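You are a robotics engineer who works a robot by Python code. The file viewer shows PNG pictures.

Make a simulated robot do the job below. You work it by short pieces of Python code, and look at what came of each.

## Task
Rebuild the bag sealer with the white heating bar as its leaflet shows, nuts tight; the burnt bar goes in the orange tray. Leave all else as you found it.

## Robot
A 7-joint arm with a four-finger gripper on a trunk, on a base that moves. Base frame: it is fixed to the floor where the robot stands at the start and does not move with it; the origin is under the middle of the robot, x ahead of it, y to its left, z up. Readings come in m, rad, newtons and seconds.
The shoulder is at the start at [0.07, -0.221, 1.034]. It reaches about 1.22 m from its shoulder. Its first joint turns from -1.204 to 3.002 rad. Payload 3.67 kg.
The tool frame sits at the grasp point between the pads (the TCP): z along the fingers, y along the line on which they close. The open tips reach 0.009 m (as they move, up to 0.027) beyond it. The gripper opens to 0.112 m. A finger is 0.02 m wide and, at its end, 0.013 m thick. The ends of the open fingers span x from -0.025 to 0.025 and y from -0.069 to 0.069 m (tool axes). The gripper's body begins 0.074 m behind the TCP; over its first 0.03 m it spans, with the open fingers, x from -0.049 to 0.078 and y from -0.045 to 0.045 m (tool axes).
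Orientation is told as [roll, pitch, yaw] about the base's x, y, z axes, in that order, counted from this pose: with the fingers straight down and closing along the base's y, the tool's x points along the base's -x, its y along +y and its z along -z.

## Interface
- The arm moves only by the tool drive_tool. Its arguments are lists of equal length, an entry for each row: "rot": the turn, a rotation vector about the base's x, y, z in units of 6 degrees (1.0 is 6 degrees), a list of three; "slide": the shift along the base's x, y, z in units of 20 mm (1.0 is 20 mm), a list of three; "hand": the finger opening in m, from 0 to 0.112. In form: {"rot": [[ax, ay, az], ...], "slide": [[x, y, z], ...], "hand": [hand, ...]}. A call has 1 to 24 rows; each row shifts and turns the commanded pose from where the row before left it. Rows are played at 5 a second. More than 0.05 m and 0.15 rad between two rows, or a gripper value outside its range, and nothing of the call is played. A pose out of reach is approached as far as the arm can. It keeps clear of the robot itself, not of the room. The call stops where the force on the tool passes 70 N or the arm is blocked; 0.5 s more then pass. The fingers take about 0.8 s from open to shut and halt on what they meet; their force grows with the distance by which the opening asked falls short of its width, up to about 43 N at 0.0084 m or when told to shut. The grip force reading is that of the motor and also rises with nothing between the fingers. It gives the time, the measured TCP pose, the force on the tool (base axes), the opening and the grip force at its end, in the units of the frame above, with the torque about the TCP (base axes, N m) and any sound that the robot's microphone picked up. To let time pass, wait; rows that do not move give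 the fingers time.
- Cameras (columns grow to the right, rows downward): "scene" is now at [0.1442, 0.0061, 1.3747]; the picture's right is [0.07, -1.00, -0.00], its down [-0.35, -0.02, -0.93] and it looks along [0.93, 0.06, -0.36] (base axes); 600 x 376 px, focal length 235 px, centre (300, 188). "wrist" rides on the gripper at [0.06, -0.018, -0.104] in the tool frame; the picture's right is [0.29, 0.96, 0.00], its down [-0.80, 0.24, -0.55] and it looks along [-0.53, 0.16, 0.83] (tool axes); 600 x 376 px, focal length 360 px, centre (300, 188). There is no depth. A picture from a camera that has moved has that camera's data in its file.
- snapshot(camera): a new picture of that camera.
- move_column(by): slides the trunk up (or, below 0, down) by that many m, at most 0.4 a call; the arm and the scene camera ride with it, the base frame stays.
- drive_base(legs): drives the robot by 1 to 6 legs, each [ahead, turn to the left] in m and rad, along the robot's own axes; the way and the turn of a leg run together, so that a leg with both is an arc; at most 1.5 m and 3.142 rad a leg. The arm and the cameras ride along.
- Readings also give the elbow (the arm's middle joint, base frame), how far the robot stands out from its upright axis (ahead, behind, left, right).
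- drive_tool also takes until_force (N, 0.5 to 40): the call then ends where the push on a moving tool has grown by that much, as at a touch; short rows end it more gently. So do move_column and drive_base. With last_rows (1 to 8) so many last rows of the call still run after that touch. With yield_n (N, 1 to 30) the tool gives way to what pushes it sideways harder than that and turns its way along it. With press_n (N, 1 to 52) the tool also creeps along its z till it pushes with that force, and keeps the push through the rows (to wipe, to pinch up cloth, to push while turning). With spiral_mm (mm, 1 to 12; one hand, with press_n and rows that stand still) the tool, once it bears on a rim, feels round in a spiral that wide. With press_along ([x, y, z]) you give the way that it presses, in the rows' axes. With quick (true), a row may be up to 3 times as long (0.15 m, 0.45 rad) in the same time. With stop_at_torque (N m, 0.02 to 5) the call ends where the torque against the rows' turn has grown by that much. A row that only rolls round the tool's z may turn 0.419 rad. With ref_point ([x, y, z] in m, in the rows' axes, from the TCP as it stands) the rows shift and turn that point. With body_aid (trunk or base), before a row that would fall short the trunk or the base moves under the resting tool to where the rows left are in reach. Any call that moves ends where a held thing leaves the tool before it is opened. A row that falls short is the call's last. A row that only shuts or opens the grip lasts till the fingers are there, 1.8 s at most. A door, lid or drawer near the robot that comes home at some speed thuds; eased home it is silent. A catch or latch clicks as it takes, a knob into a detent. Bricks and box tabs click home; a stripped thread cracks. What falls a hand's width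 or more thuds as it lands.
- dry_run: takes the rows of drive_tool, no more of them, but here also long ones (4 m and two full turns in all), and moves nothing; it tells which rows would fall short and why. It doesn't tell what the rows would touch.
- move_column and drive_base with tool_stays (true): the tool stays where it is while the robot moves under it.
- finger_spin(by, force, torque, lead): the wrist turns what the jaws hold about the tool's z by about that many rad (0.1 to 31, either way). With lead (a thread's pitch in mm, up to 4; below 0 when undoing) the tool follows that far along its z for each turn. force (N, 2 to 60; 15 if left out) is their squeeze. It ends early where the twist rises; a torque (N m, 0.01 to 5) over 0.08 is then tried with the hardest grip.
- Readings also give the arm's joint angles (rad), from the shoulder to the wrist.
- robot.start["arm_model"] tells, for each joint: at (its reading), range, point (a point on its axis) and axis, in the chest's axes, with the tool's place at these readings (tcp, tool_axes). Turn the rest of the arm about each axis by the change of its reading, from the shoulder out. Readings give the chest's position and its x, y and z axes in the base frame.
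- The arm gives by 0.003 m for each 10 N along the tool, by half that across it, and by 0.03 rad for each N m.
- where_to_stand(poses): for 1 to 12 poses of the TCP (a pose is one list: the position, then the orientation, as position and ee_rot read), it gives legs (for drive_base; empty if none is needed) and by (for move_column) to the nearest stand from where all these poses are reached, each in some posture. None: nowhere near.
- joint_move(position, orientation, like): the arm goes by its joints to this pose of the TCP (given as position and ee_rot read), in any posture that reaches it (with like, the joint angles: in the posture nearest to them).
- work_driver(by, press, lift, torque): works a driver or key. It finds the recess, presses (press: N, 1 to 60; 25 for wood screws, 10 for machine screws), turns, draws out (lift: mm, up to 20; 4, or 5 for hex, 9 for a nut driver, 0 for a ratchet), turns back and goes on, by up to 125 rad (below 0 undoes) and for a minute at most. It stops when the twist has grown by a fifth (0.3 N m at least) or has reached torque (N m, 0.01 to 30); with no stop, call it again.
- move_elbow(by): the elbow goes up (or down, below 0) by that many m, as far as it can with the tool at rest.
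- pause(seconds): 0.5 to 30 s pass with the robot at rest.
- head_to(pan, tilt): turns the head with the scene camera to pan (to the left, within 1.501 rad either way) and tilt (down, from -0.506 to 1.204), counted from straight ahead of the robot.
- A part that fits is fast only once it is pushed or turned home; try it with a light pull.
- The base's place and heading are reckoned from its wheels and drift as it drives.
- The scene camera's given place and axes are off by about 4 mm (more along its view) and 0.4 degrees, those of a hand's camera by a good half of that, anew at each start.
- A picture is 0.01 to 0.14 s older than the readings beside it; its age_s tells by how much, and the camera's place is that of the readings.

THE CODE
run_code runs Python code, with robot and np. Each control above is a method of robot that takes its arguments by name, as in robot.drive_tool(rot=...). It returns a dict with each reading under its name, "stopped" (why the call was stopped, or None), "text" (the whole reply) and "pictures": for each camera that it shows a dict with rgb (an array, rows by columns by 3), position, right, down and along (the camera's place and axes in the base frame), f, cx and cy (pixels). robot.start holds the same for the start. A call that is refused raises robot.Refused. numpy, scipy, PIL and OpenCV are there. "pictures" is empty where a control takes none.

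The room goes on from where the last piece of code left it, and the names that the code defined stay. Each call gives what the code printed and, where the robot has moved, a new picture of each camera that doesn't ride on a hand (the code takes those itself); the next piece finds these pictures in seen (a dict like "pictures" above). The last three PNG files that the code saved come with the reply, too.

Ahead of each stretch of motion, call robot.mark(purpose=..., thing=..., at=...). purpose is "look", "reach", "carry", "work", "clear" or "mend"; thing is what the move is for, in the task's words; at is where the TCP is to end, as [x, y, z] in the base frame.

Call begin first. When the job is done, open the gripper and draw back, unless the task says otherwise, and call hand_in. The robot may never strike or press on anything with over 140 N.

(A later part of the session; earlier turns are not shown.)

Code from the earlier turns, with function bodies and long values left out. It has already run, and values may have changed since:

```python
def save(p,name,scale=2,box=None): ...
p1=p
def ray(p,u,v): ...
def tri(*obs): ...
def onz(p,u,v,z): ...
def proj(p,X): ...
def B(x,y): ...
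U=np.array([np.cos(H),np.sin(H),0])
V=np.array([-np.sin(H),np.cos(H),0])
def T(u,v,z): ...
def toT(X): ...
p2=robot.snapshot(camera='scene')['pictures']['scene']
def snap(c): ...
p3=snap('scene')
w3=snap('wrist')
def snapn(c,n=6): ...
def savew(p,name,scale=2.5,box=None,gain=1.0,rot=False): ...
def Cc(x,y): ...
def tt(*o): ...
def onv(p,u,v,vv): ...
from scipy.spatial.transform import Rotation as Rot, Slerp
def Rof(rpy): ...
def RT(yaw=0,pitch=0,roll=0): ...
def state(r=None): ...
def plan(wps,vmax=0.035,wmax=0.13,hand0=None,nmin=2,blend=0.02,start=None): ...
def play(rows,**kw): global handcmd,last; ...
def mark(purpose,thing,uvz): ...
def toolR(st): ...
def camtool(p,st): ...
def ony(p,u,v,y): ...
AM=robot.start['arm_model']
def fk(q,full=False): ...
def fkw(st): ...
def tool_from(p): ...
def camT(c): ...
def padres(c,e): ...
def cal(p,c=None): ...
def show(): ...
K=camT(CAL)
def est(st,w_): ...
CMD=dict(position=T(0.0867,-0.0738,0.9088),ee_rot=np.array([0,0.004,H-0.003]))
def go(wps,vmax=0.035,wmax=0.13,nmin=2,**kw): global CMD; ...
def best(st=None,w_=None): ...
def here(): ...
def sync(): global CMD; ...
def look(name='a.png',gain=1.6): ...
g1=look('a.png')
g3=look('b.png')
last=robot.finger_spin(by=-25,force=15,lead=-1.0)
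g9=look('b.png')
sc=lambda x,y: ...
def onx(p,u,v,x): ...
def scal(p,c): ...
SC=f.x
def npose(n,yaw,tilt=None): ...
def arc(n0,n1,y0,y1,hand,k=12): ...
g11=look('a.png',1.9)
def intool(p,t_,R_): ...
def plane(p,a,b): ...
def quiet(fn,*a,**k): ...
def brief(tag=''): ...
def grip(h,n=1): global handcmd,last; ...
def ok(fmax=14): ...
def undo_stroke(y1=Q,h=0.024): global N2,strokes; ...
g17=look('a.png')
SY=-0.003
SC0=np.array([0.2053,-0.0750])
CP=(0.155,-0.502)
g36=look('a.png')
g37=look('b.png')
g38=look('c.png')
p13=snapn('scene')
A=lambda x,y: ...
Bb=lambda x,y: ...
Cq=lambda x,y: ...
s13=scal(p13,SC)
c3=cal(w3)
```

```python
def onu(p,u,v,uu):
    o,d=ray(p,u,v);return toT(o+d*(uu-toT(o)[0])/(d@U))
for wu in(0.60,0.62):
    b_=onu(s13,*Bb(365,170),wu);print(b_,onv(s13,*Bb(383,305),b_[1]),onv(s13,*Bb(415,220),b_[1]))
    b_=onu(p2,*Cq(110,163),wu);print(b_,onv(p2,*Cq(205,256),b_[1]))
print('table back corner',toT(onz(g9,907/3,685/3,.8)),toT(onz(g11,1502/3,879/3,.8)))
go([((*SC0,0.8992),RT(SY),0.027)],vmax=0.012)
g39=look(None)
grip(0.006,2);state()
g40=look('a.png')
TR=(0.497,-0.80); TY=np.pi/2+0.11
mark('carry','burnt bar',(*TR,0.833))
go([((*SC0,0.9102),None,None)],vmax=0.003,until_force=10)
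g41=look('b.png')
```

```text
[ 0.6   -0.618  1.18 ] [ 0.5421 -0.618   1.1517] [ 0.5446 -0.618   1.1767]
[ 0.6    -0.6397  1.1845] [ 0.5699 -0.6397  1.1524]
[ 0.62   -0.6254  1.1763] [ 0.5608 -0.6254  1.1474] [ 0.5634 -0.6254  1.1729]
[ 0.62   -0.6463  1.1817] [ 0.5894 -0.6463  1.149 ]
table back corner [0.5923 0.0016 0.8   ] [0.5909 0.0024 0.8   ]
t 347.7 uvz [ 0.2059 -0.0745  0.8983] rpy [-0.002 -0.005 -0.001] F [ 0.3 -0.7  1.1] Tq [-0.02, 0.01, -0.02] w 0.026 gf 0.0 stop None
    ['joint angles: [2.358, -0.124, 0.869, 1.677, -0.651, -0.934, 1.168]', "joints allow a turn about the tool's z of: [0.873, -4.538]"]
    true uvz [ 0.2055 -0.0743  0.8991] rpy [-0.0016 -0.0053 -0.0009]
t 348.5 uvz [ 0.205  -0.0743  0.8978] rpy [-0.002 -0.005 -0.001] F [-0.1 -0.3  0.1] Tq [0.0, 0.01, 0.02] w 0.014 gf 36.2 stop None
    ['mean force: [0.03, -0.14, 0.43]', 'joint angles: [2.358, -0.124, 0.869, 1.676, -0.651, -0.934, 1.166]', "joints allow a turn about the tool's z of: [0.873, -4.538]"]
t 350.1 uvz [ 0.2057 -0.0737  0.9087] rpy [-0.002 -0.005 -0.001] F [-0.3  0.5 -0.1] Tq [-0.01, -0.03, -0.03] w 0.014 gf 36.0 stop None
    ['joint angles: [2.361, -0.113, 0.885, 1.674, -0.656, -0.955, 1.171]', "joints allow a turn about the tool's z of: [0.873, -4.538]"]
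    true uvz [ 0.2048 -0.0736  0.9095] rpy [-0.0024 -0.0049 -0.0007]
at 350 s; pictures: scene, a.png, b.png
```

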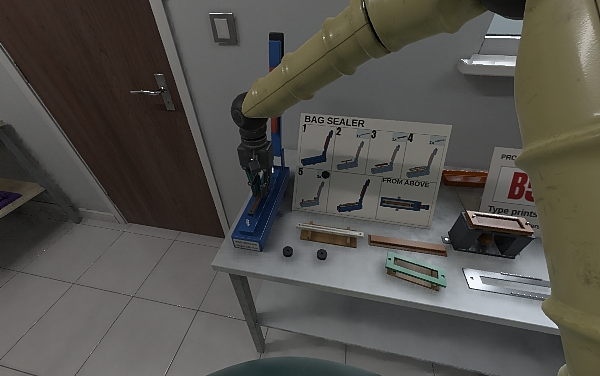

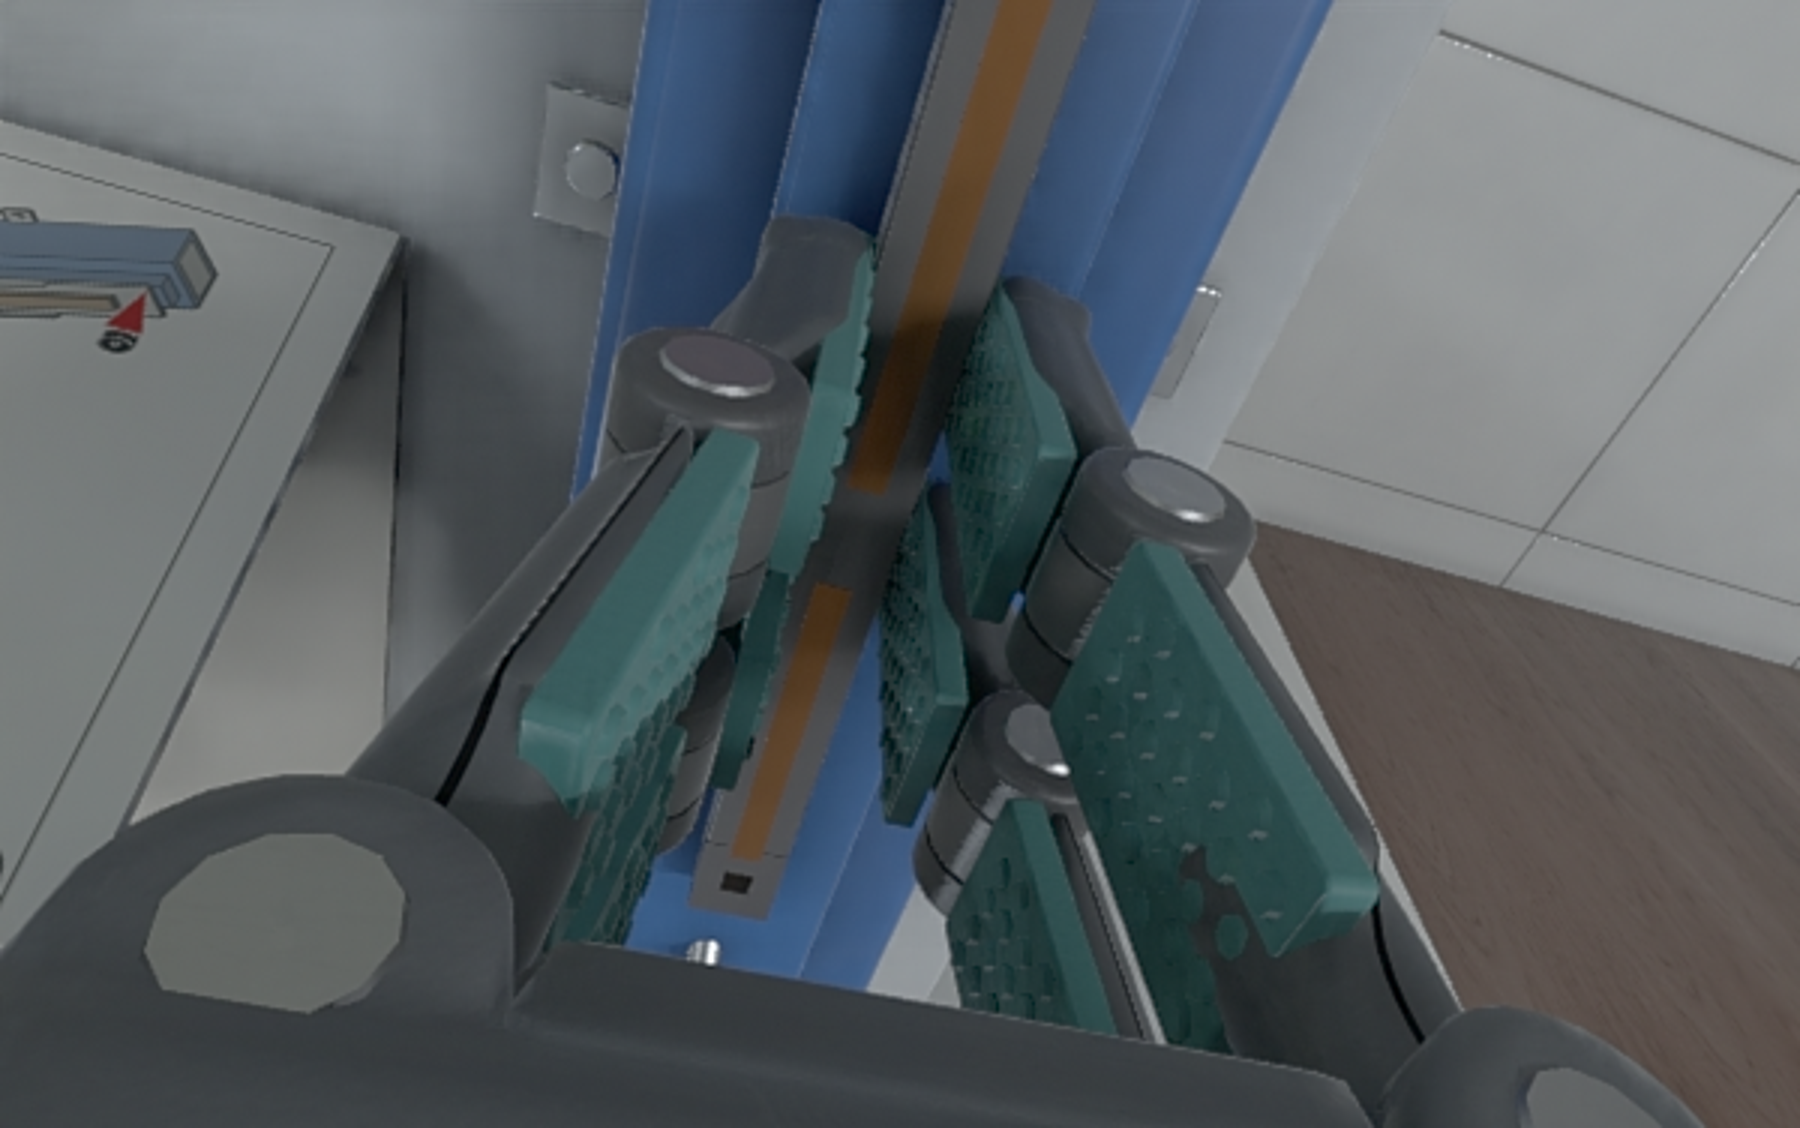

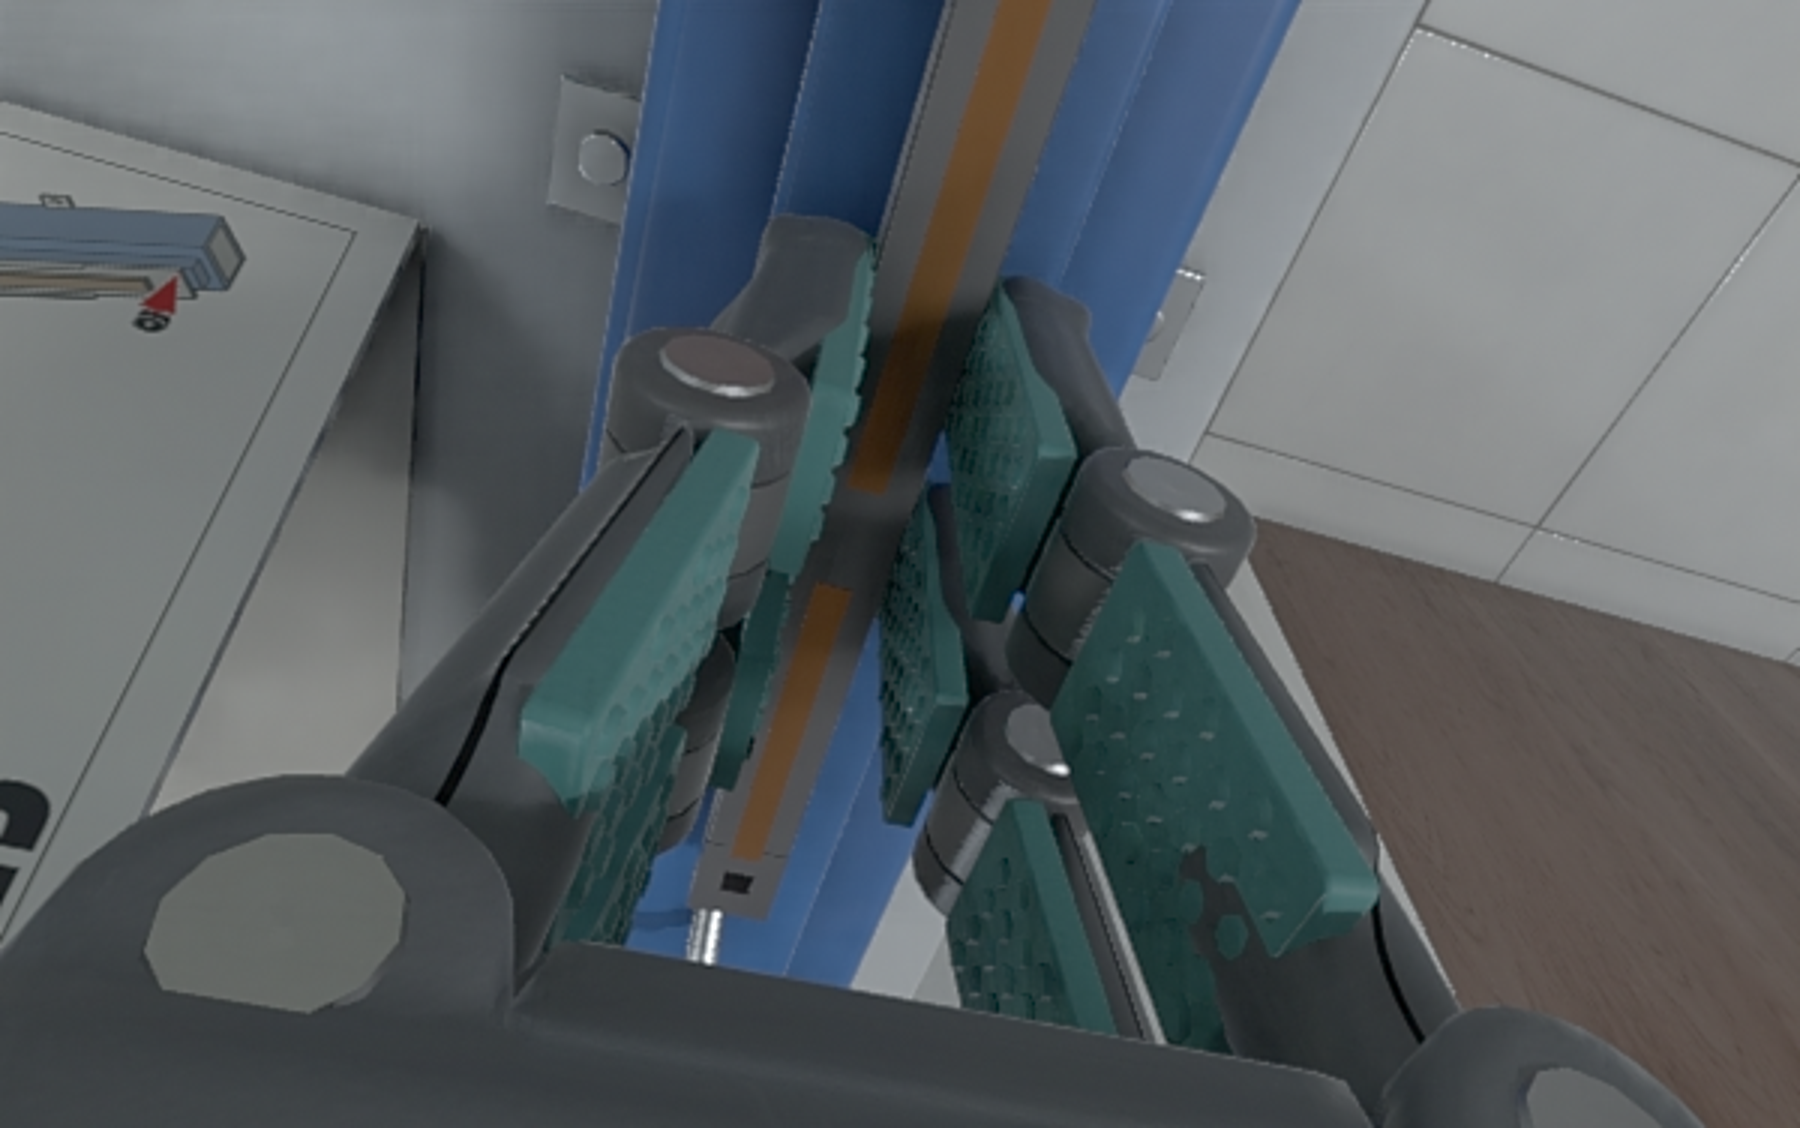

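```python
def RL(yaw,lean): return Rot.from_rotvec(-lean*V)*RT(yaw)
last=robot.move_column(by=0.21);state();sync();show();print(last['chest position'])
p14=snapn('scene'); savew(p14,'c.png',3,None,1.3)
wp=[((0.19,-0.35,1.13),RL(0.7,0.05),None),((0.28,-0.70,1.115),RL(1.45,0.2),None),((0.44,-0.80,1.09),RL(TY,0.25),None)]
rows=plan(wp,vmax=0.042,start=CMD);d=robot.dry_run(**{k:v[:24] for k,v in rows.items()})['text'];print(len(rows['hand']),d)
if 'every' in d:
    go(wp,vmax=0.042);print(toT(last['elbow']))
    g42=look('a.png')
```

```text
t 353.2 uvz [ 0.2043 -0.0747  1.1201] rpy [-0.002 -0.005 -0.001] F [-0.2  0.4  0.1] Tq [0.02, 0.0, -0.02] w 0.014 gf 35.6 stop None
    ['joint angles: [2.361, -0.112, 0.885, 1.676, -0.656, -0.953, 1.171]']
    true uvz [ 0.2041 -0.0748  1.1196] rpy [-0.0013 -0.0043  0.0003]
[0.2168, -0.2641, 1.2453]
22 every row is in reach
t 358.7 uvz [ 0.4427 -0.798   1.0904] rpy [-0.25   0.032  1.677] F [-0.7  0.4 -0.9] Tq [-0.02, 0.01, -0.01] w 0.014 gf 35.5 stop None
    ['joint angles: [2.217, 0.878, 0.668, 1.464, -1.216, -1.033, -1.316]', "joints allow a turn about the tool's z of: [5.76, -1.745]"]
    true uvz [ 0.443  -0.7986  1.0913] rpy [-0.2502  0.0325  1.6771]
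[-0.0609 -0.9146  1.4343]
at 359 s; pictures: scene, c.png, a.png
```

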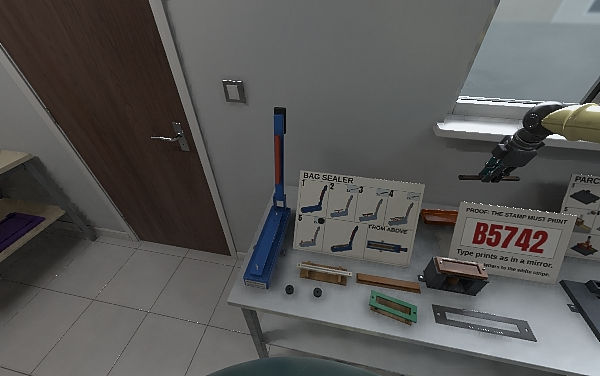

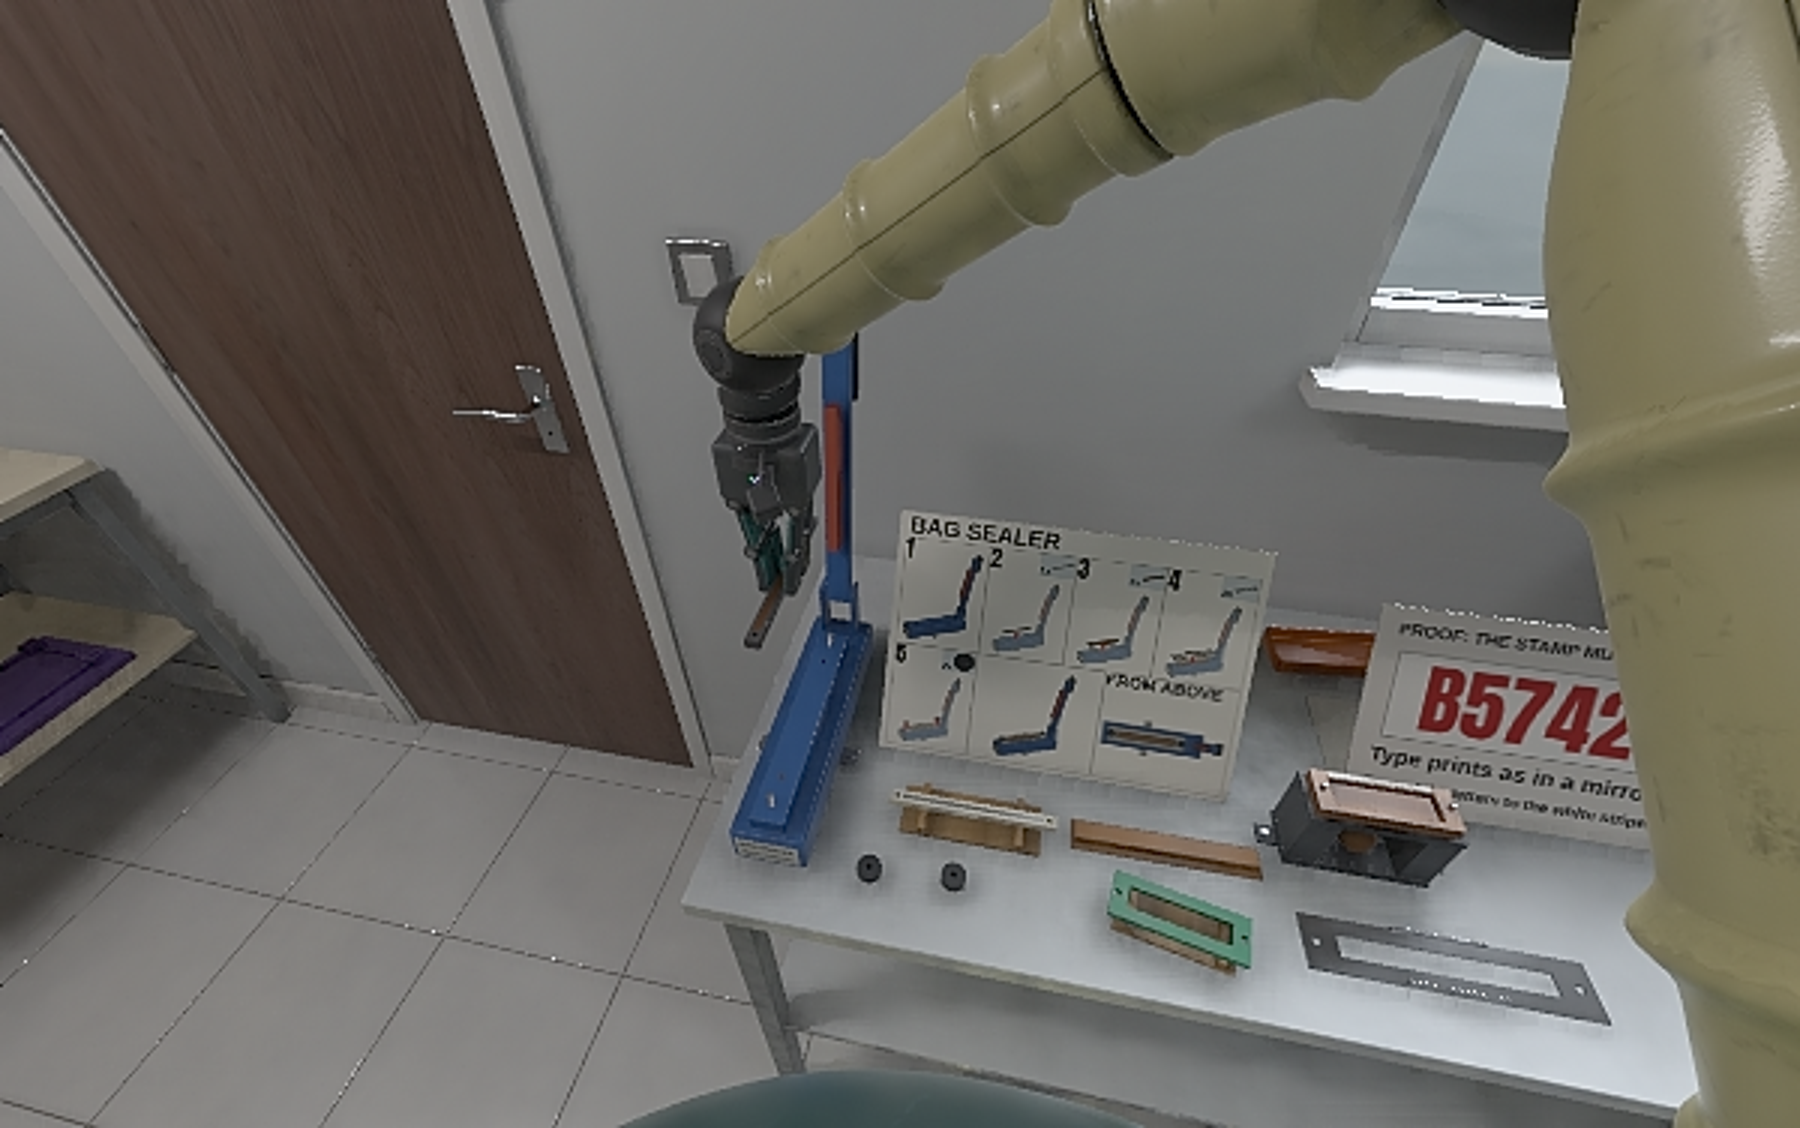

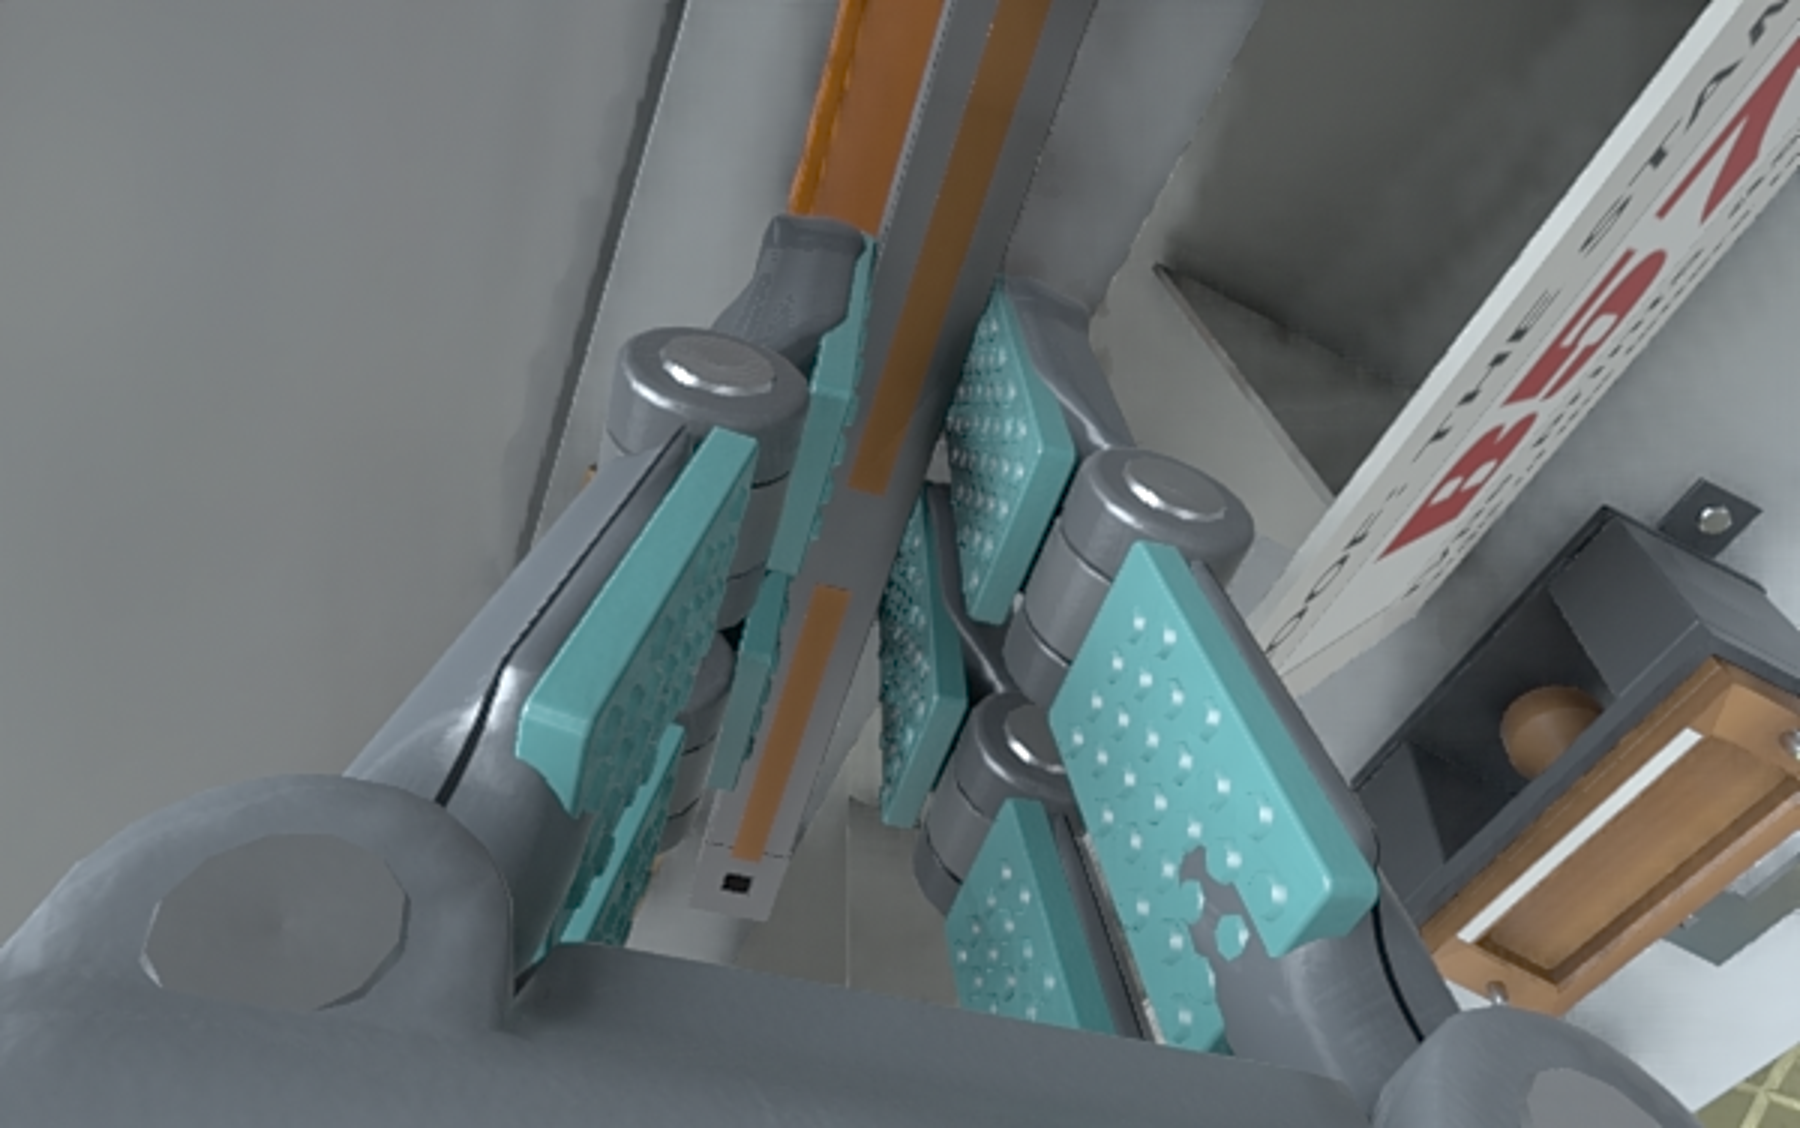

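```python
p15=snapn('scene'); s15=scal(p15,SC); savew(p15,'b.png',9,(400,90,600,250),1.4)
print('rim',toT(onz(g42,840/3,0,.825)),toT(onz(g42,789/3,208/3,.825)))
print('bottom',toT(onz(g42,862/3,0,.802)),toT(onz(g42,808/3,208/3,.802)))
print('proof TL',tt((s13,*Bb(675,958)),(scal(p14,SC),1385/3,603/3)))
print('sill',tt((s13,*Bb(383,305)),(scal(p14,SC),1309/3,407/3)))
for z_ in(1.0,1.01,1.02): print(toT(onz(g42,1462/3,0,z_)),toT(onz(g42,1250/3,615/3,z_)))
print('card BL',toT(onz(g42,1420/3,612/3,.8)),'table back',toT(onz(g42,690/3,0,.8)))
```

```text
rim [ 0.5358 -0.8159  0.825 ] [ 0.5285 -0.7491  0.825 ]
bottom [ 0.5348 -0.8163  0.802 ] [ 0.5273 -0.7455  0.802 ]
proof TL (array([ 0.3798, -0.7122,  1.0092]), array([0.0002, 0.0002]))
sill (array([ 0.5685, -0.6277,  1.1457]), array([0.0008, 0.0008]))
[ 0.4021 -0.8752  1.    ] [ 0.372  -0.7699  1.    ]
[ 0.404  -0.8744  1.01  ] [ 0.3754 -0.7744  1.01  ]
[ 0.4059 -0.8735  1.02  ] [ 0.3789 -0.7789  1.02  ]
card BL [ 0.2503 -0.7127  0.8   ] table back [ 0.5919 -0.7912  0.8   ]
at 359 s; pictures: b.png
```

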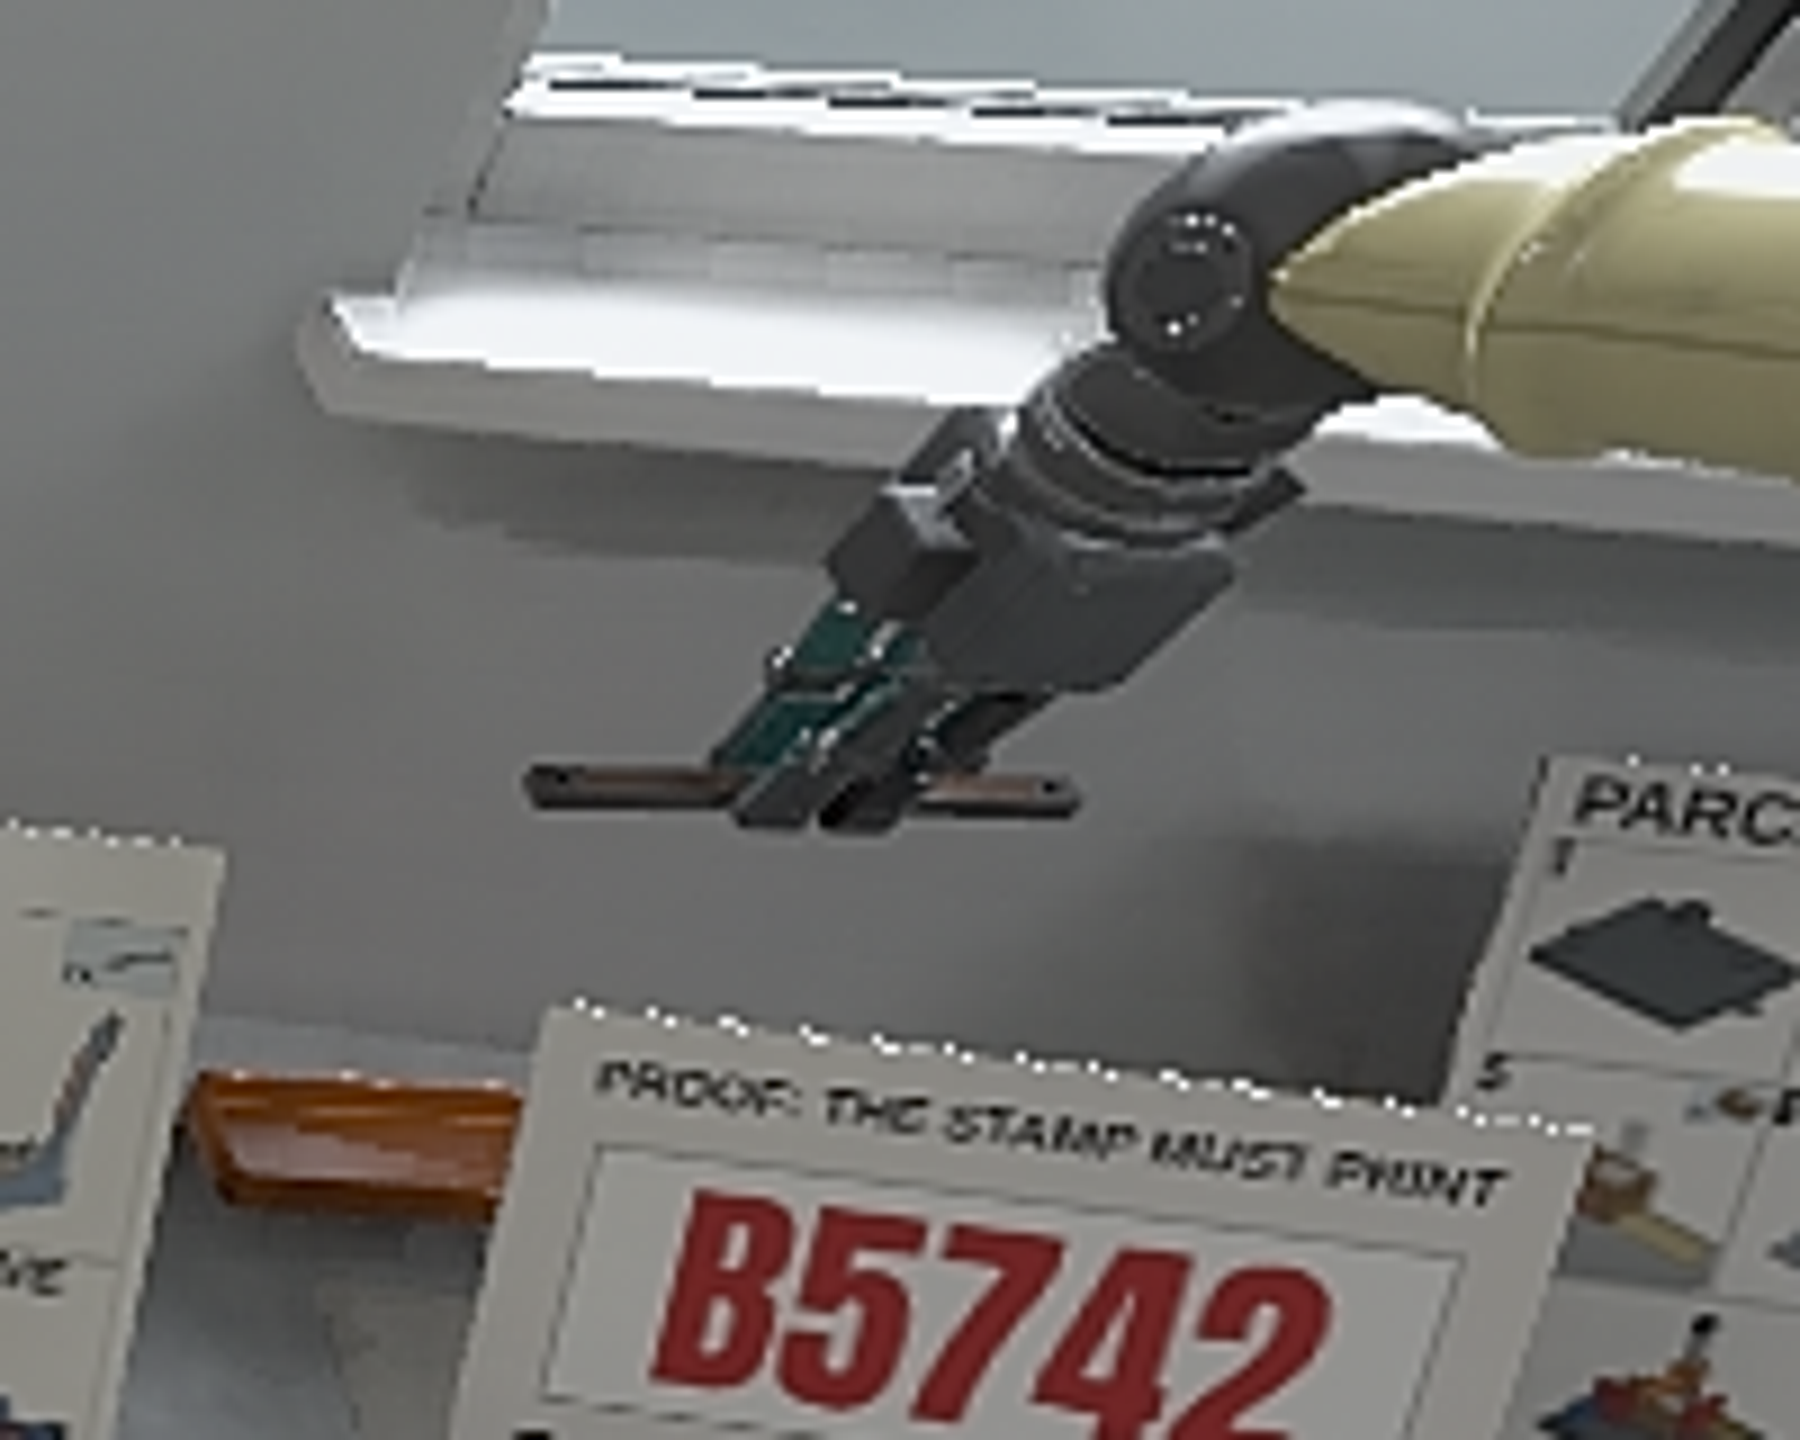

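```python
TR=(0.499,-0.793)
def clear():
    t,R=best();W=toT(t-0.2215*R[:,2]);E=toT(last['elbow'])
    pts=W+np.linspace(0,1,50)[:,None]*(E-W)
    d=np.hypot(pts[:,0]-0.379,pts[:,2]-1.009);print('elbow',E,'wrist',W,'axis to card edge',d.min(),'to leaflet corner',np.linalg.norm(pts-[0.375,-0.585,1.06],axis=1).min())
go([((0.472,-0.795,1.0),RL(TY,0.15),None),((0.492,-0.793,0.915),RL(TY,0.05),None),((*TR,0.875),RL(TY,0.0),None)],vmax=0.028);clear()
g43=look('a.png');p16=snapn('scene');savew(p16,'b.png',9,(400,110,600,270),1.4)
```

```text
t 361.1 uvz [ 0.5013 -0.7927  0.8757] rpy [-0.004  0.     1.679] F [-0.2  0.4 -0.1] Tq [0.0, -0.05, 0.02] w 0.014 gf 35.8 stop None
    ['joint angles: [1.773, 0.656, 0.735, 1.025, -1.009, -1.079, -1.529]', "joints allow a turn about the tool's z of: [5.236, -1.396]"]
    true uvz [ 0.5004 -0.7932  0.8755] rpy [-0.0049 -0.0001  1.6782]
elbow [ 0.0676 -0.8247  1.3074] wrist [ 0.4993 -0.7933  1.097 ] axis to card edge 0.13185789431045408 to leaflet corner 0.23140190323664991
at 361 s; pictures: scene, a.png, b.png
```

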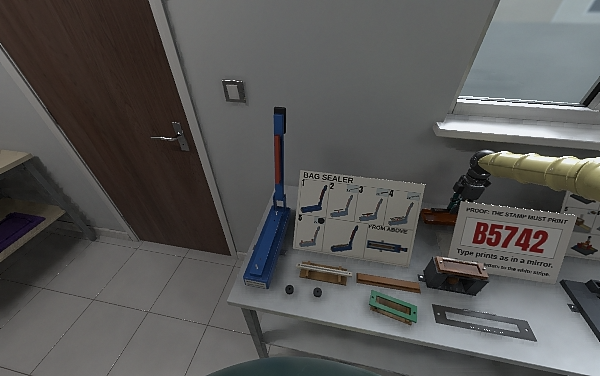

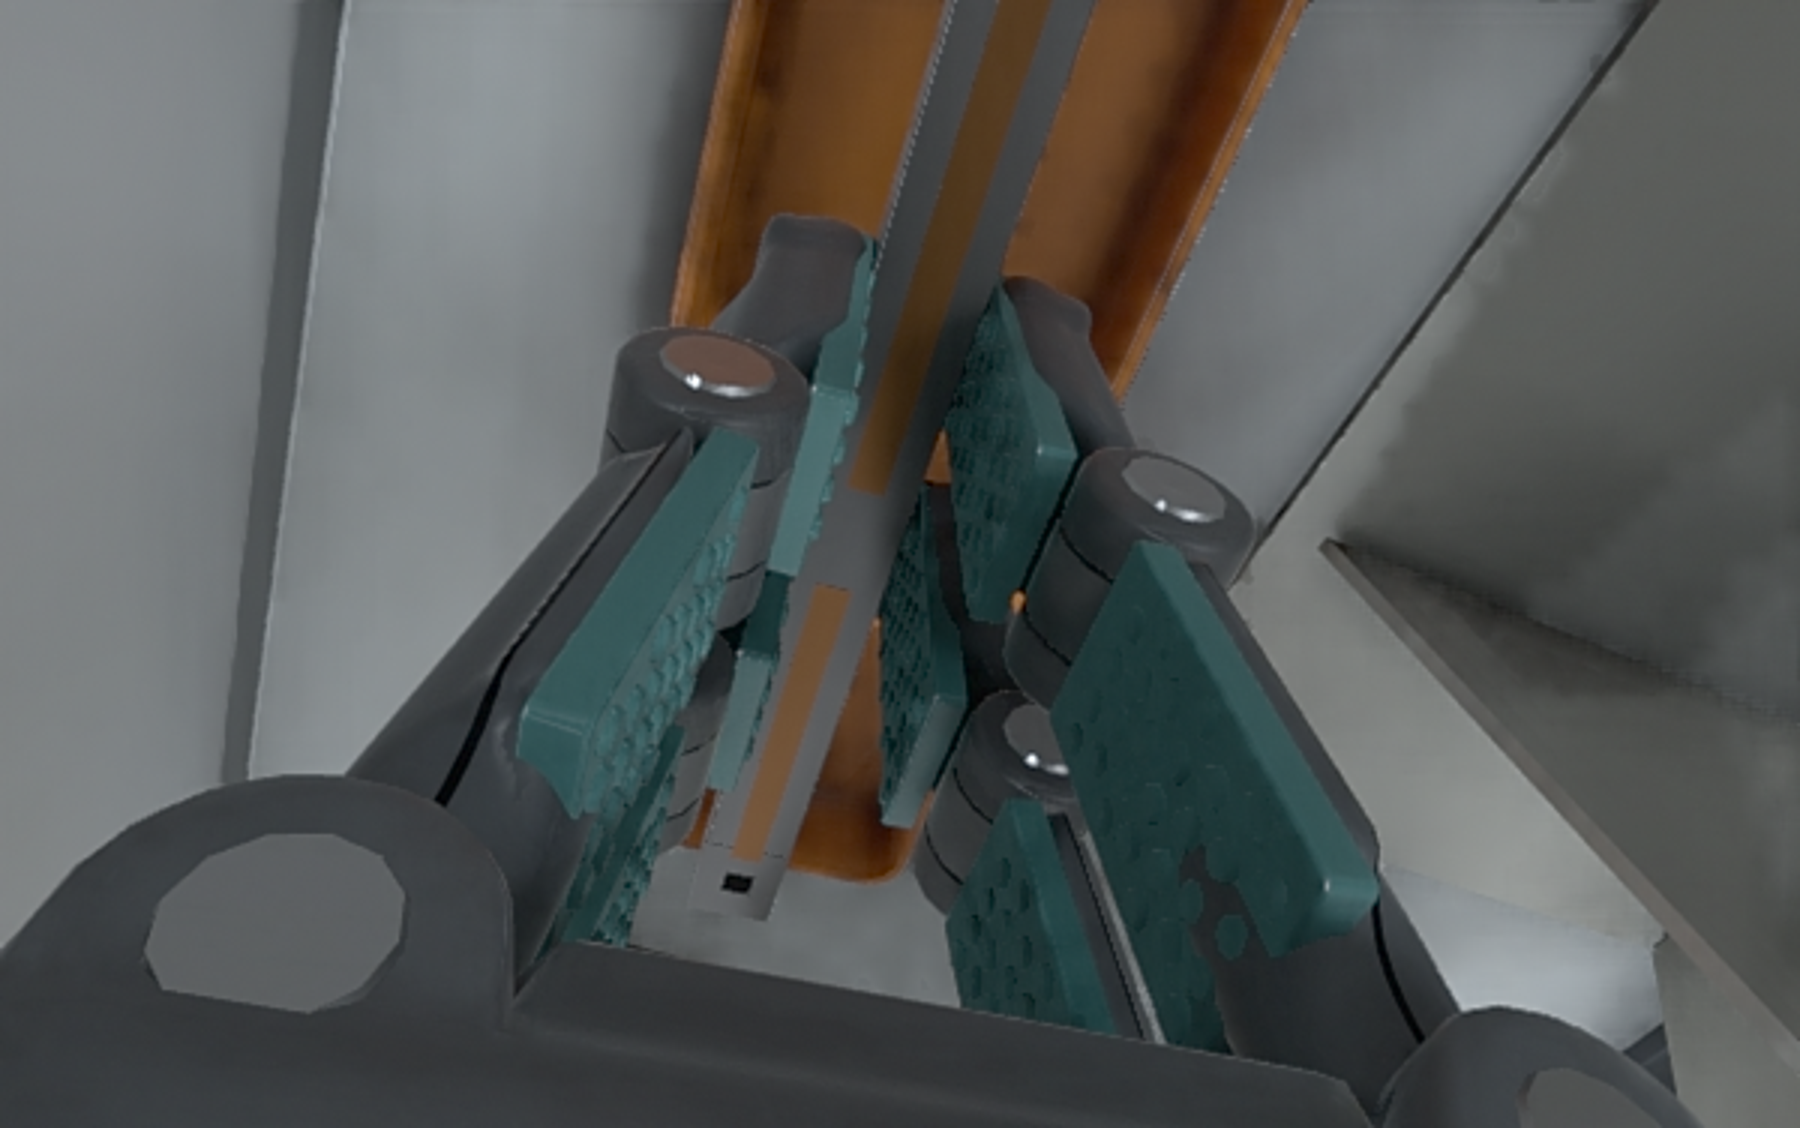

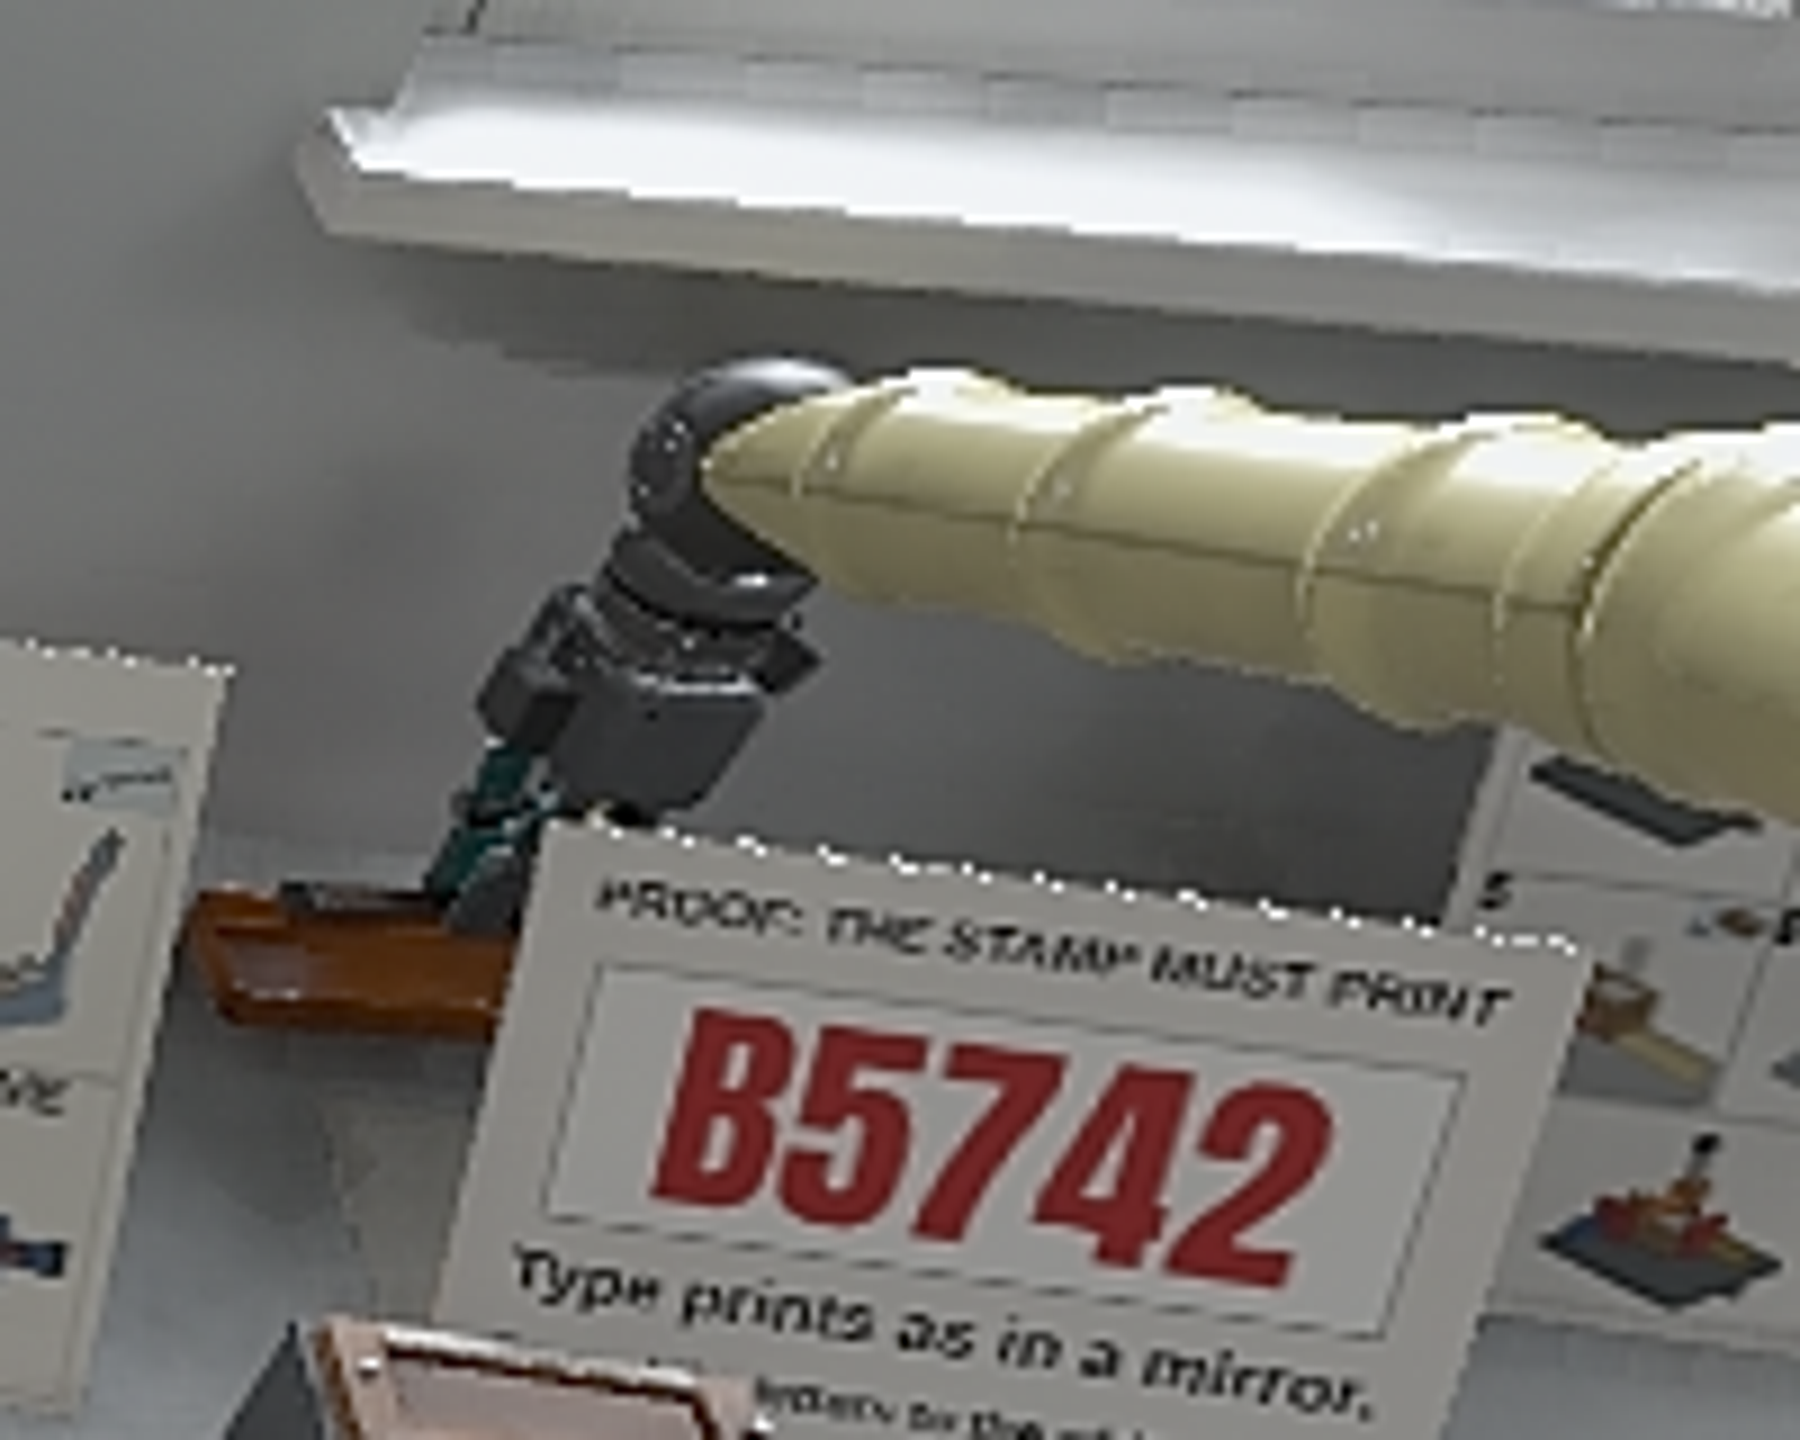

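```python
zz=0.8755-0.825
rims=[onz(K,a/3,b/3,zz) for a,b in[(731,0),(668,322),(1311,0),(1126,395),(830,879)]];print(np.array(rims))
off=np.mean([r_[1] for r_ in rims[:4]]);print(off)
if abs(off)<0.006 and rims[4][0]<-0.103:
    TR=(TR[0]-off,TR[1])
    go([((*TR,0.845),None,None)],vmax=0.005,until_force=4)
    if not last['stopped']: go([((*TR,0.826),None,None)],vmax=0.002,until_force=3)
    clear();g44=look('a.png')
```

```text
[[ 0.0414 -0.0315  0.0505]
 [-0.0031 -0.0318  0.0505]
 [ 0.0624  0.0387  0.0505]
 [ 0.0055  0.0379  0.0505]
 [-0.1155  0.0224  0.0505]]
0.0033245355704380596
t 363.4 uvz [ 0.4981 -0.7933  0.8453] rpy [ 0.003 -0.002  1.679] F [ 0.3 -0.1 -0.2] Tq [-0.02, 0.0, -0.01] w 0.014 gf 35.6 stop None
    ['joint angles: [1.724, 0.651, 0.75, 1.004, -1.018, -1.061, -1.534]', "joints allow a turn about the tool's z of: [5.236, -1.396]"]
    true uvz [ 0.4969 -0.7931  0.8448] rpy [ 0.0037 -0.0007  1.6781]
t 365.9 uvz [ 0.4958 -0.7933  0.8322] rpy [ 0.003 -0.002  1.679] F [-0.4  0.1 -0.5] Tq [0.04, 0.02, 0.02] w 0.014 gf 36.1 stop stopped in row 10: the force on the tool changed by as much as was asked; the commanded pose now lies on the row's line, as far along as the tool got
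    ['joint angles: [1.709, 0.644, 0.747, 0.995, -1.011, -1.047, -1.538]', "joints allow a turn about the tool's z of: [5.236, -1.396]", "stopped in row 10: the force on the tool changed by as much as was asked; the commanded pose now lies on the row's line, as far along as the tool got"]
    true uvz [ 0.4965 -0.7923  0.8328] rpy [ 0.0029 -0.0018  1.6782]
elbow [ 0.0733 -0.8196  1.2788] wrist [ 0.4972 -0.7926  1.0543] axis to card edge 0.09550008065318695 to leaflet corner 0.21981334934589497
at 366 s; pictures: scene, a.png
```

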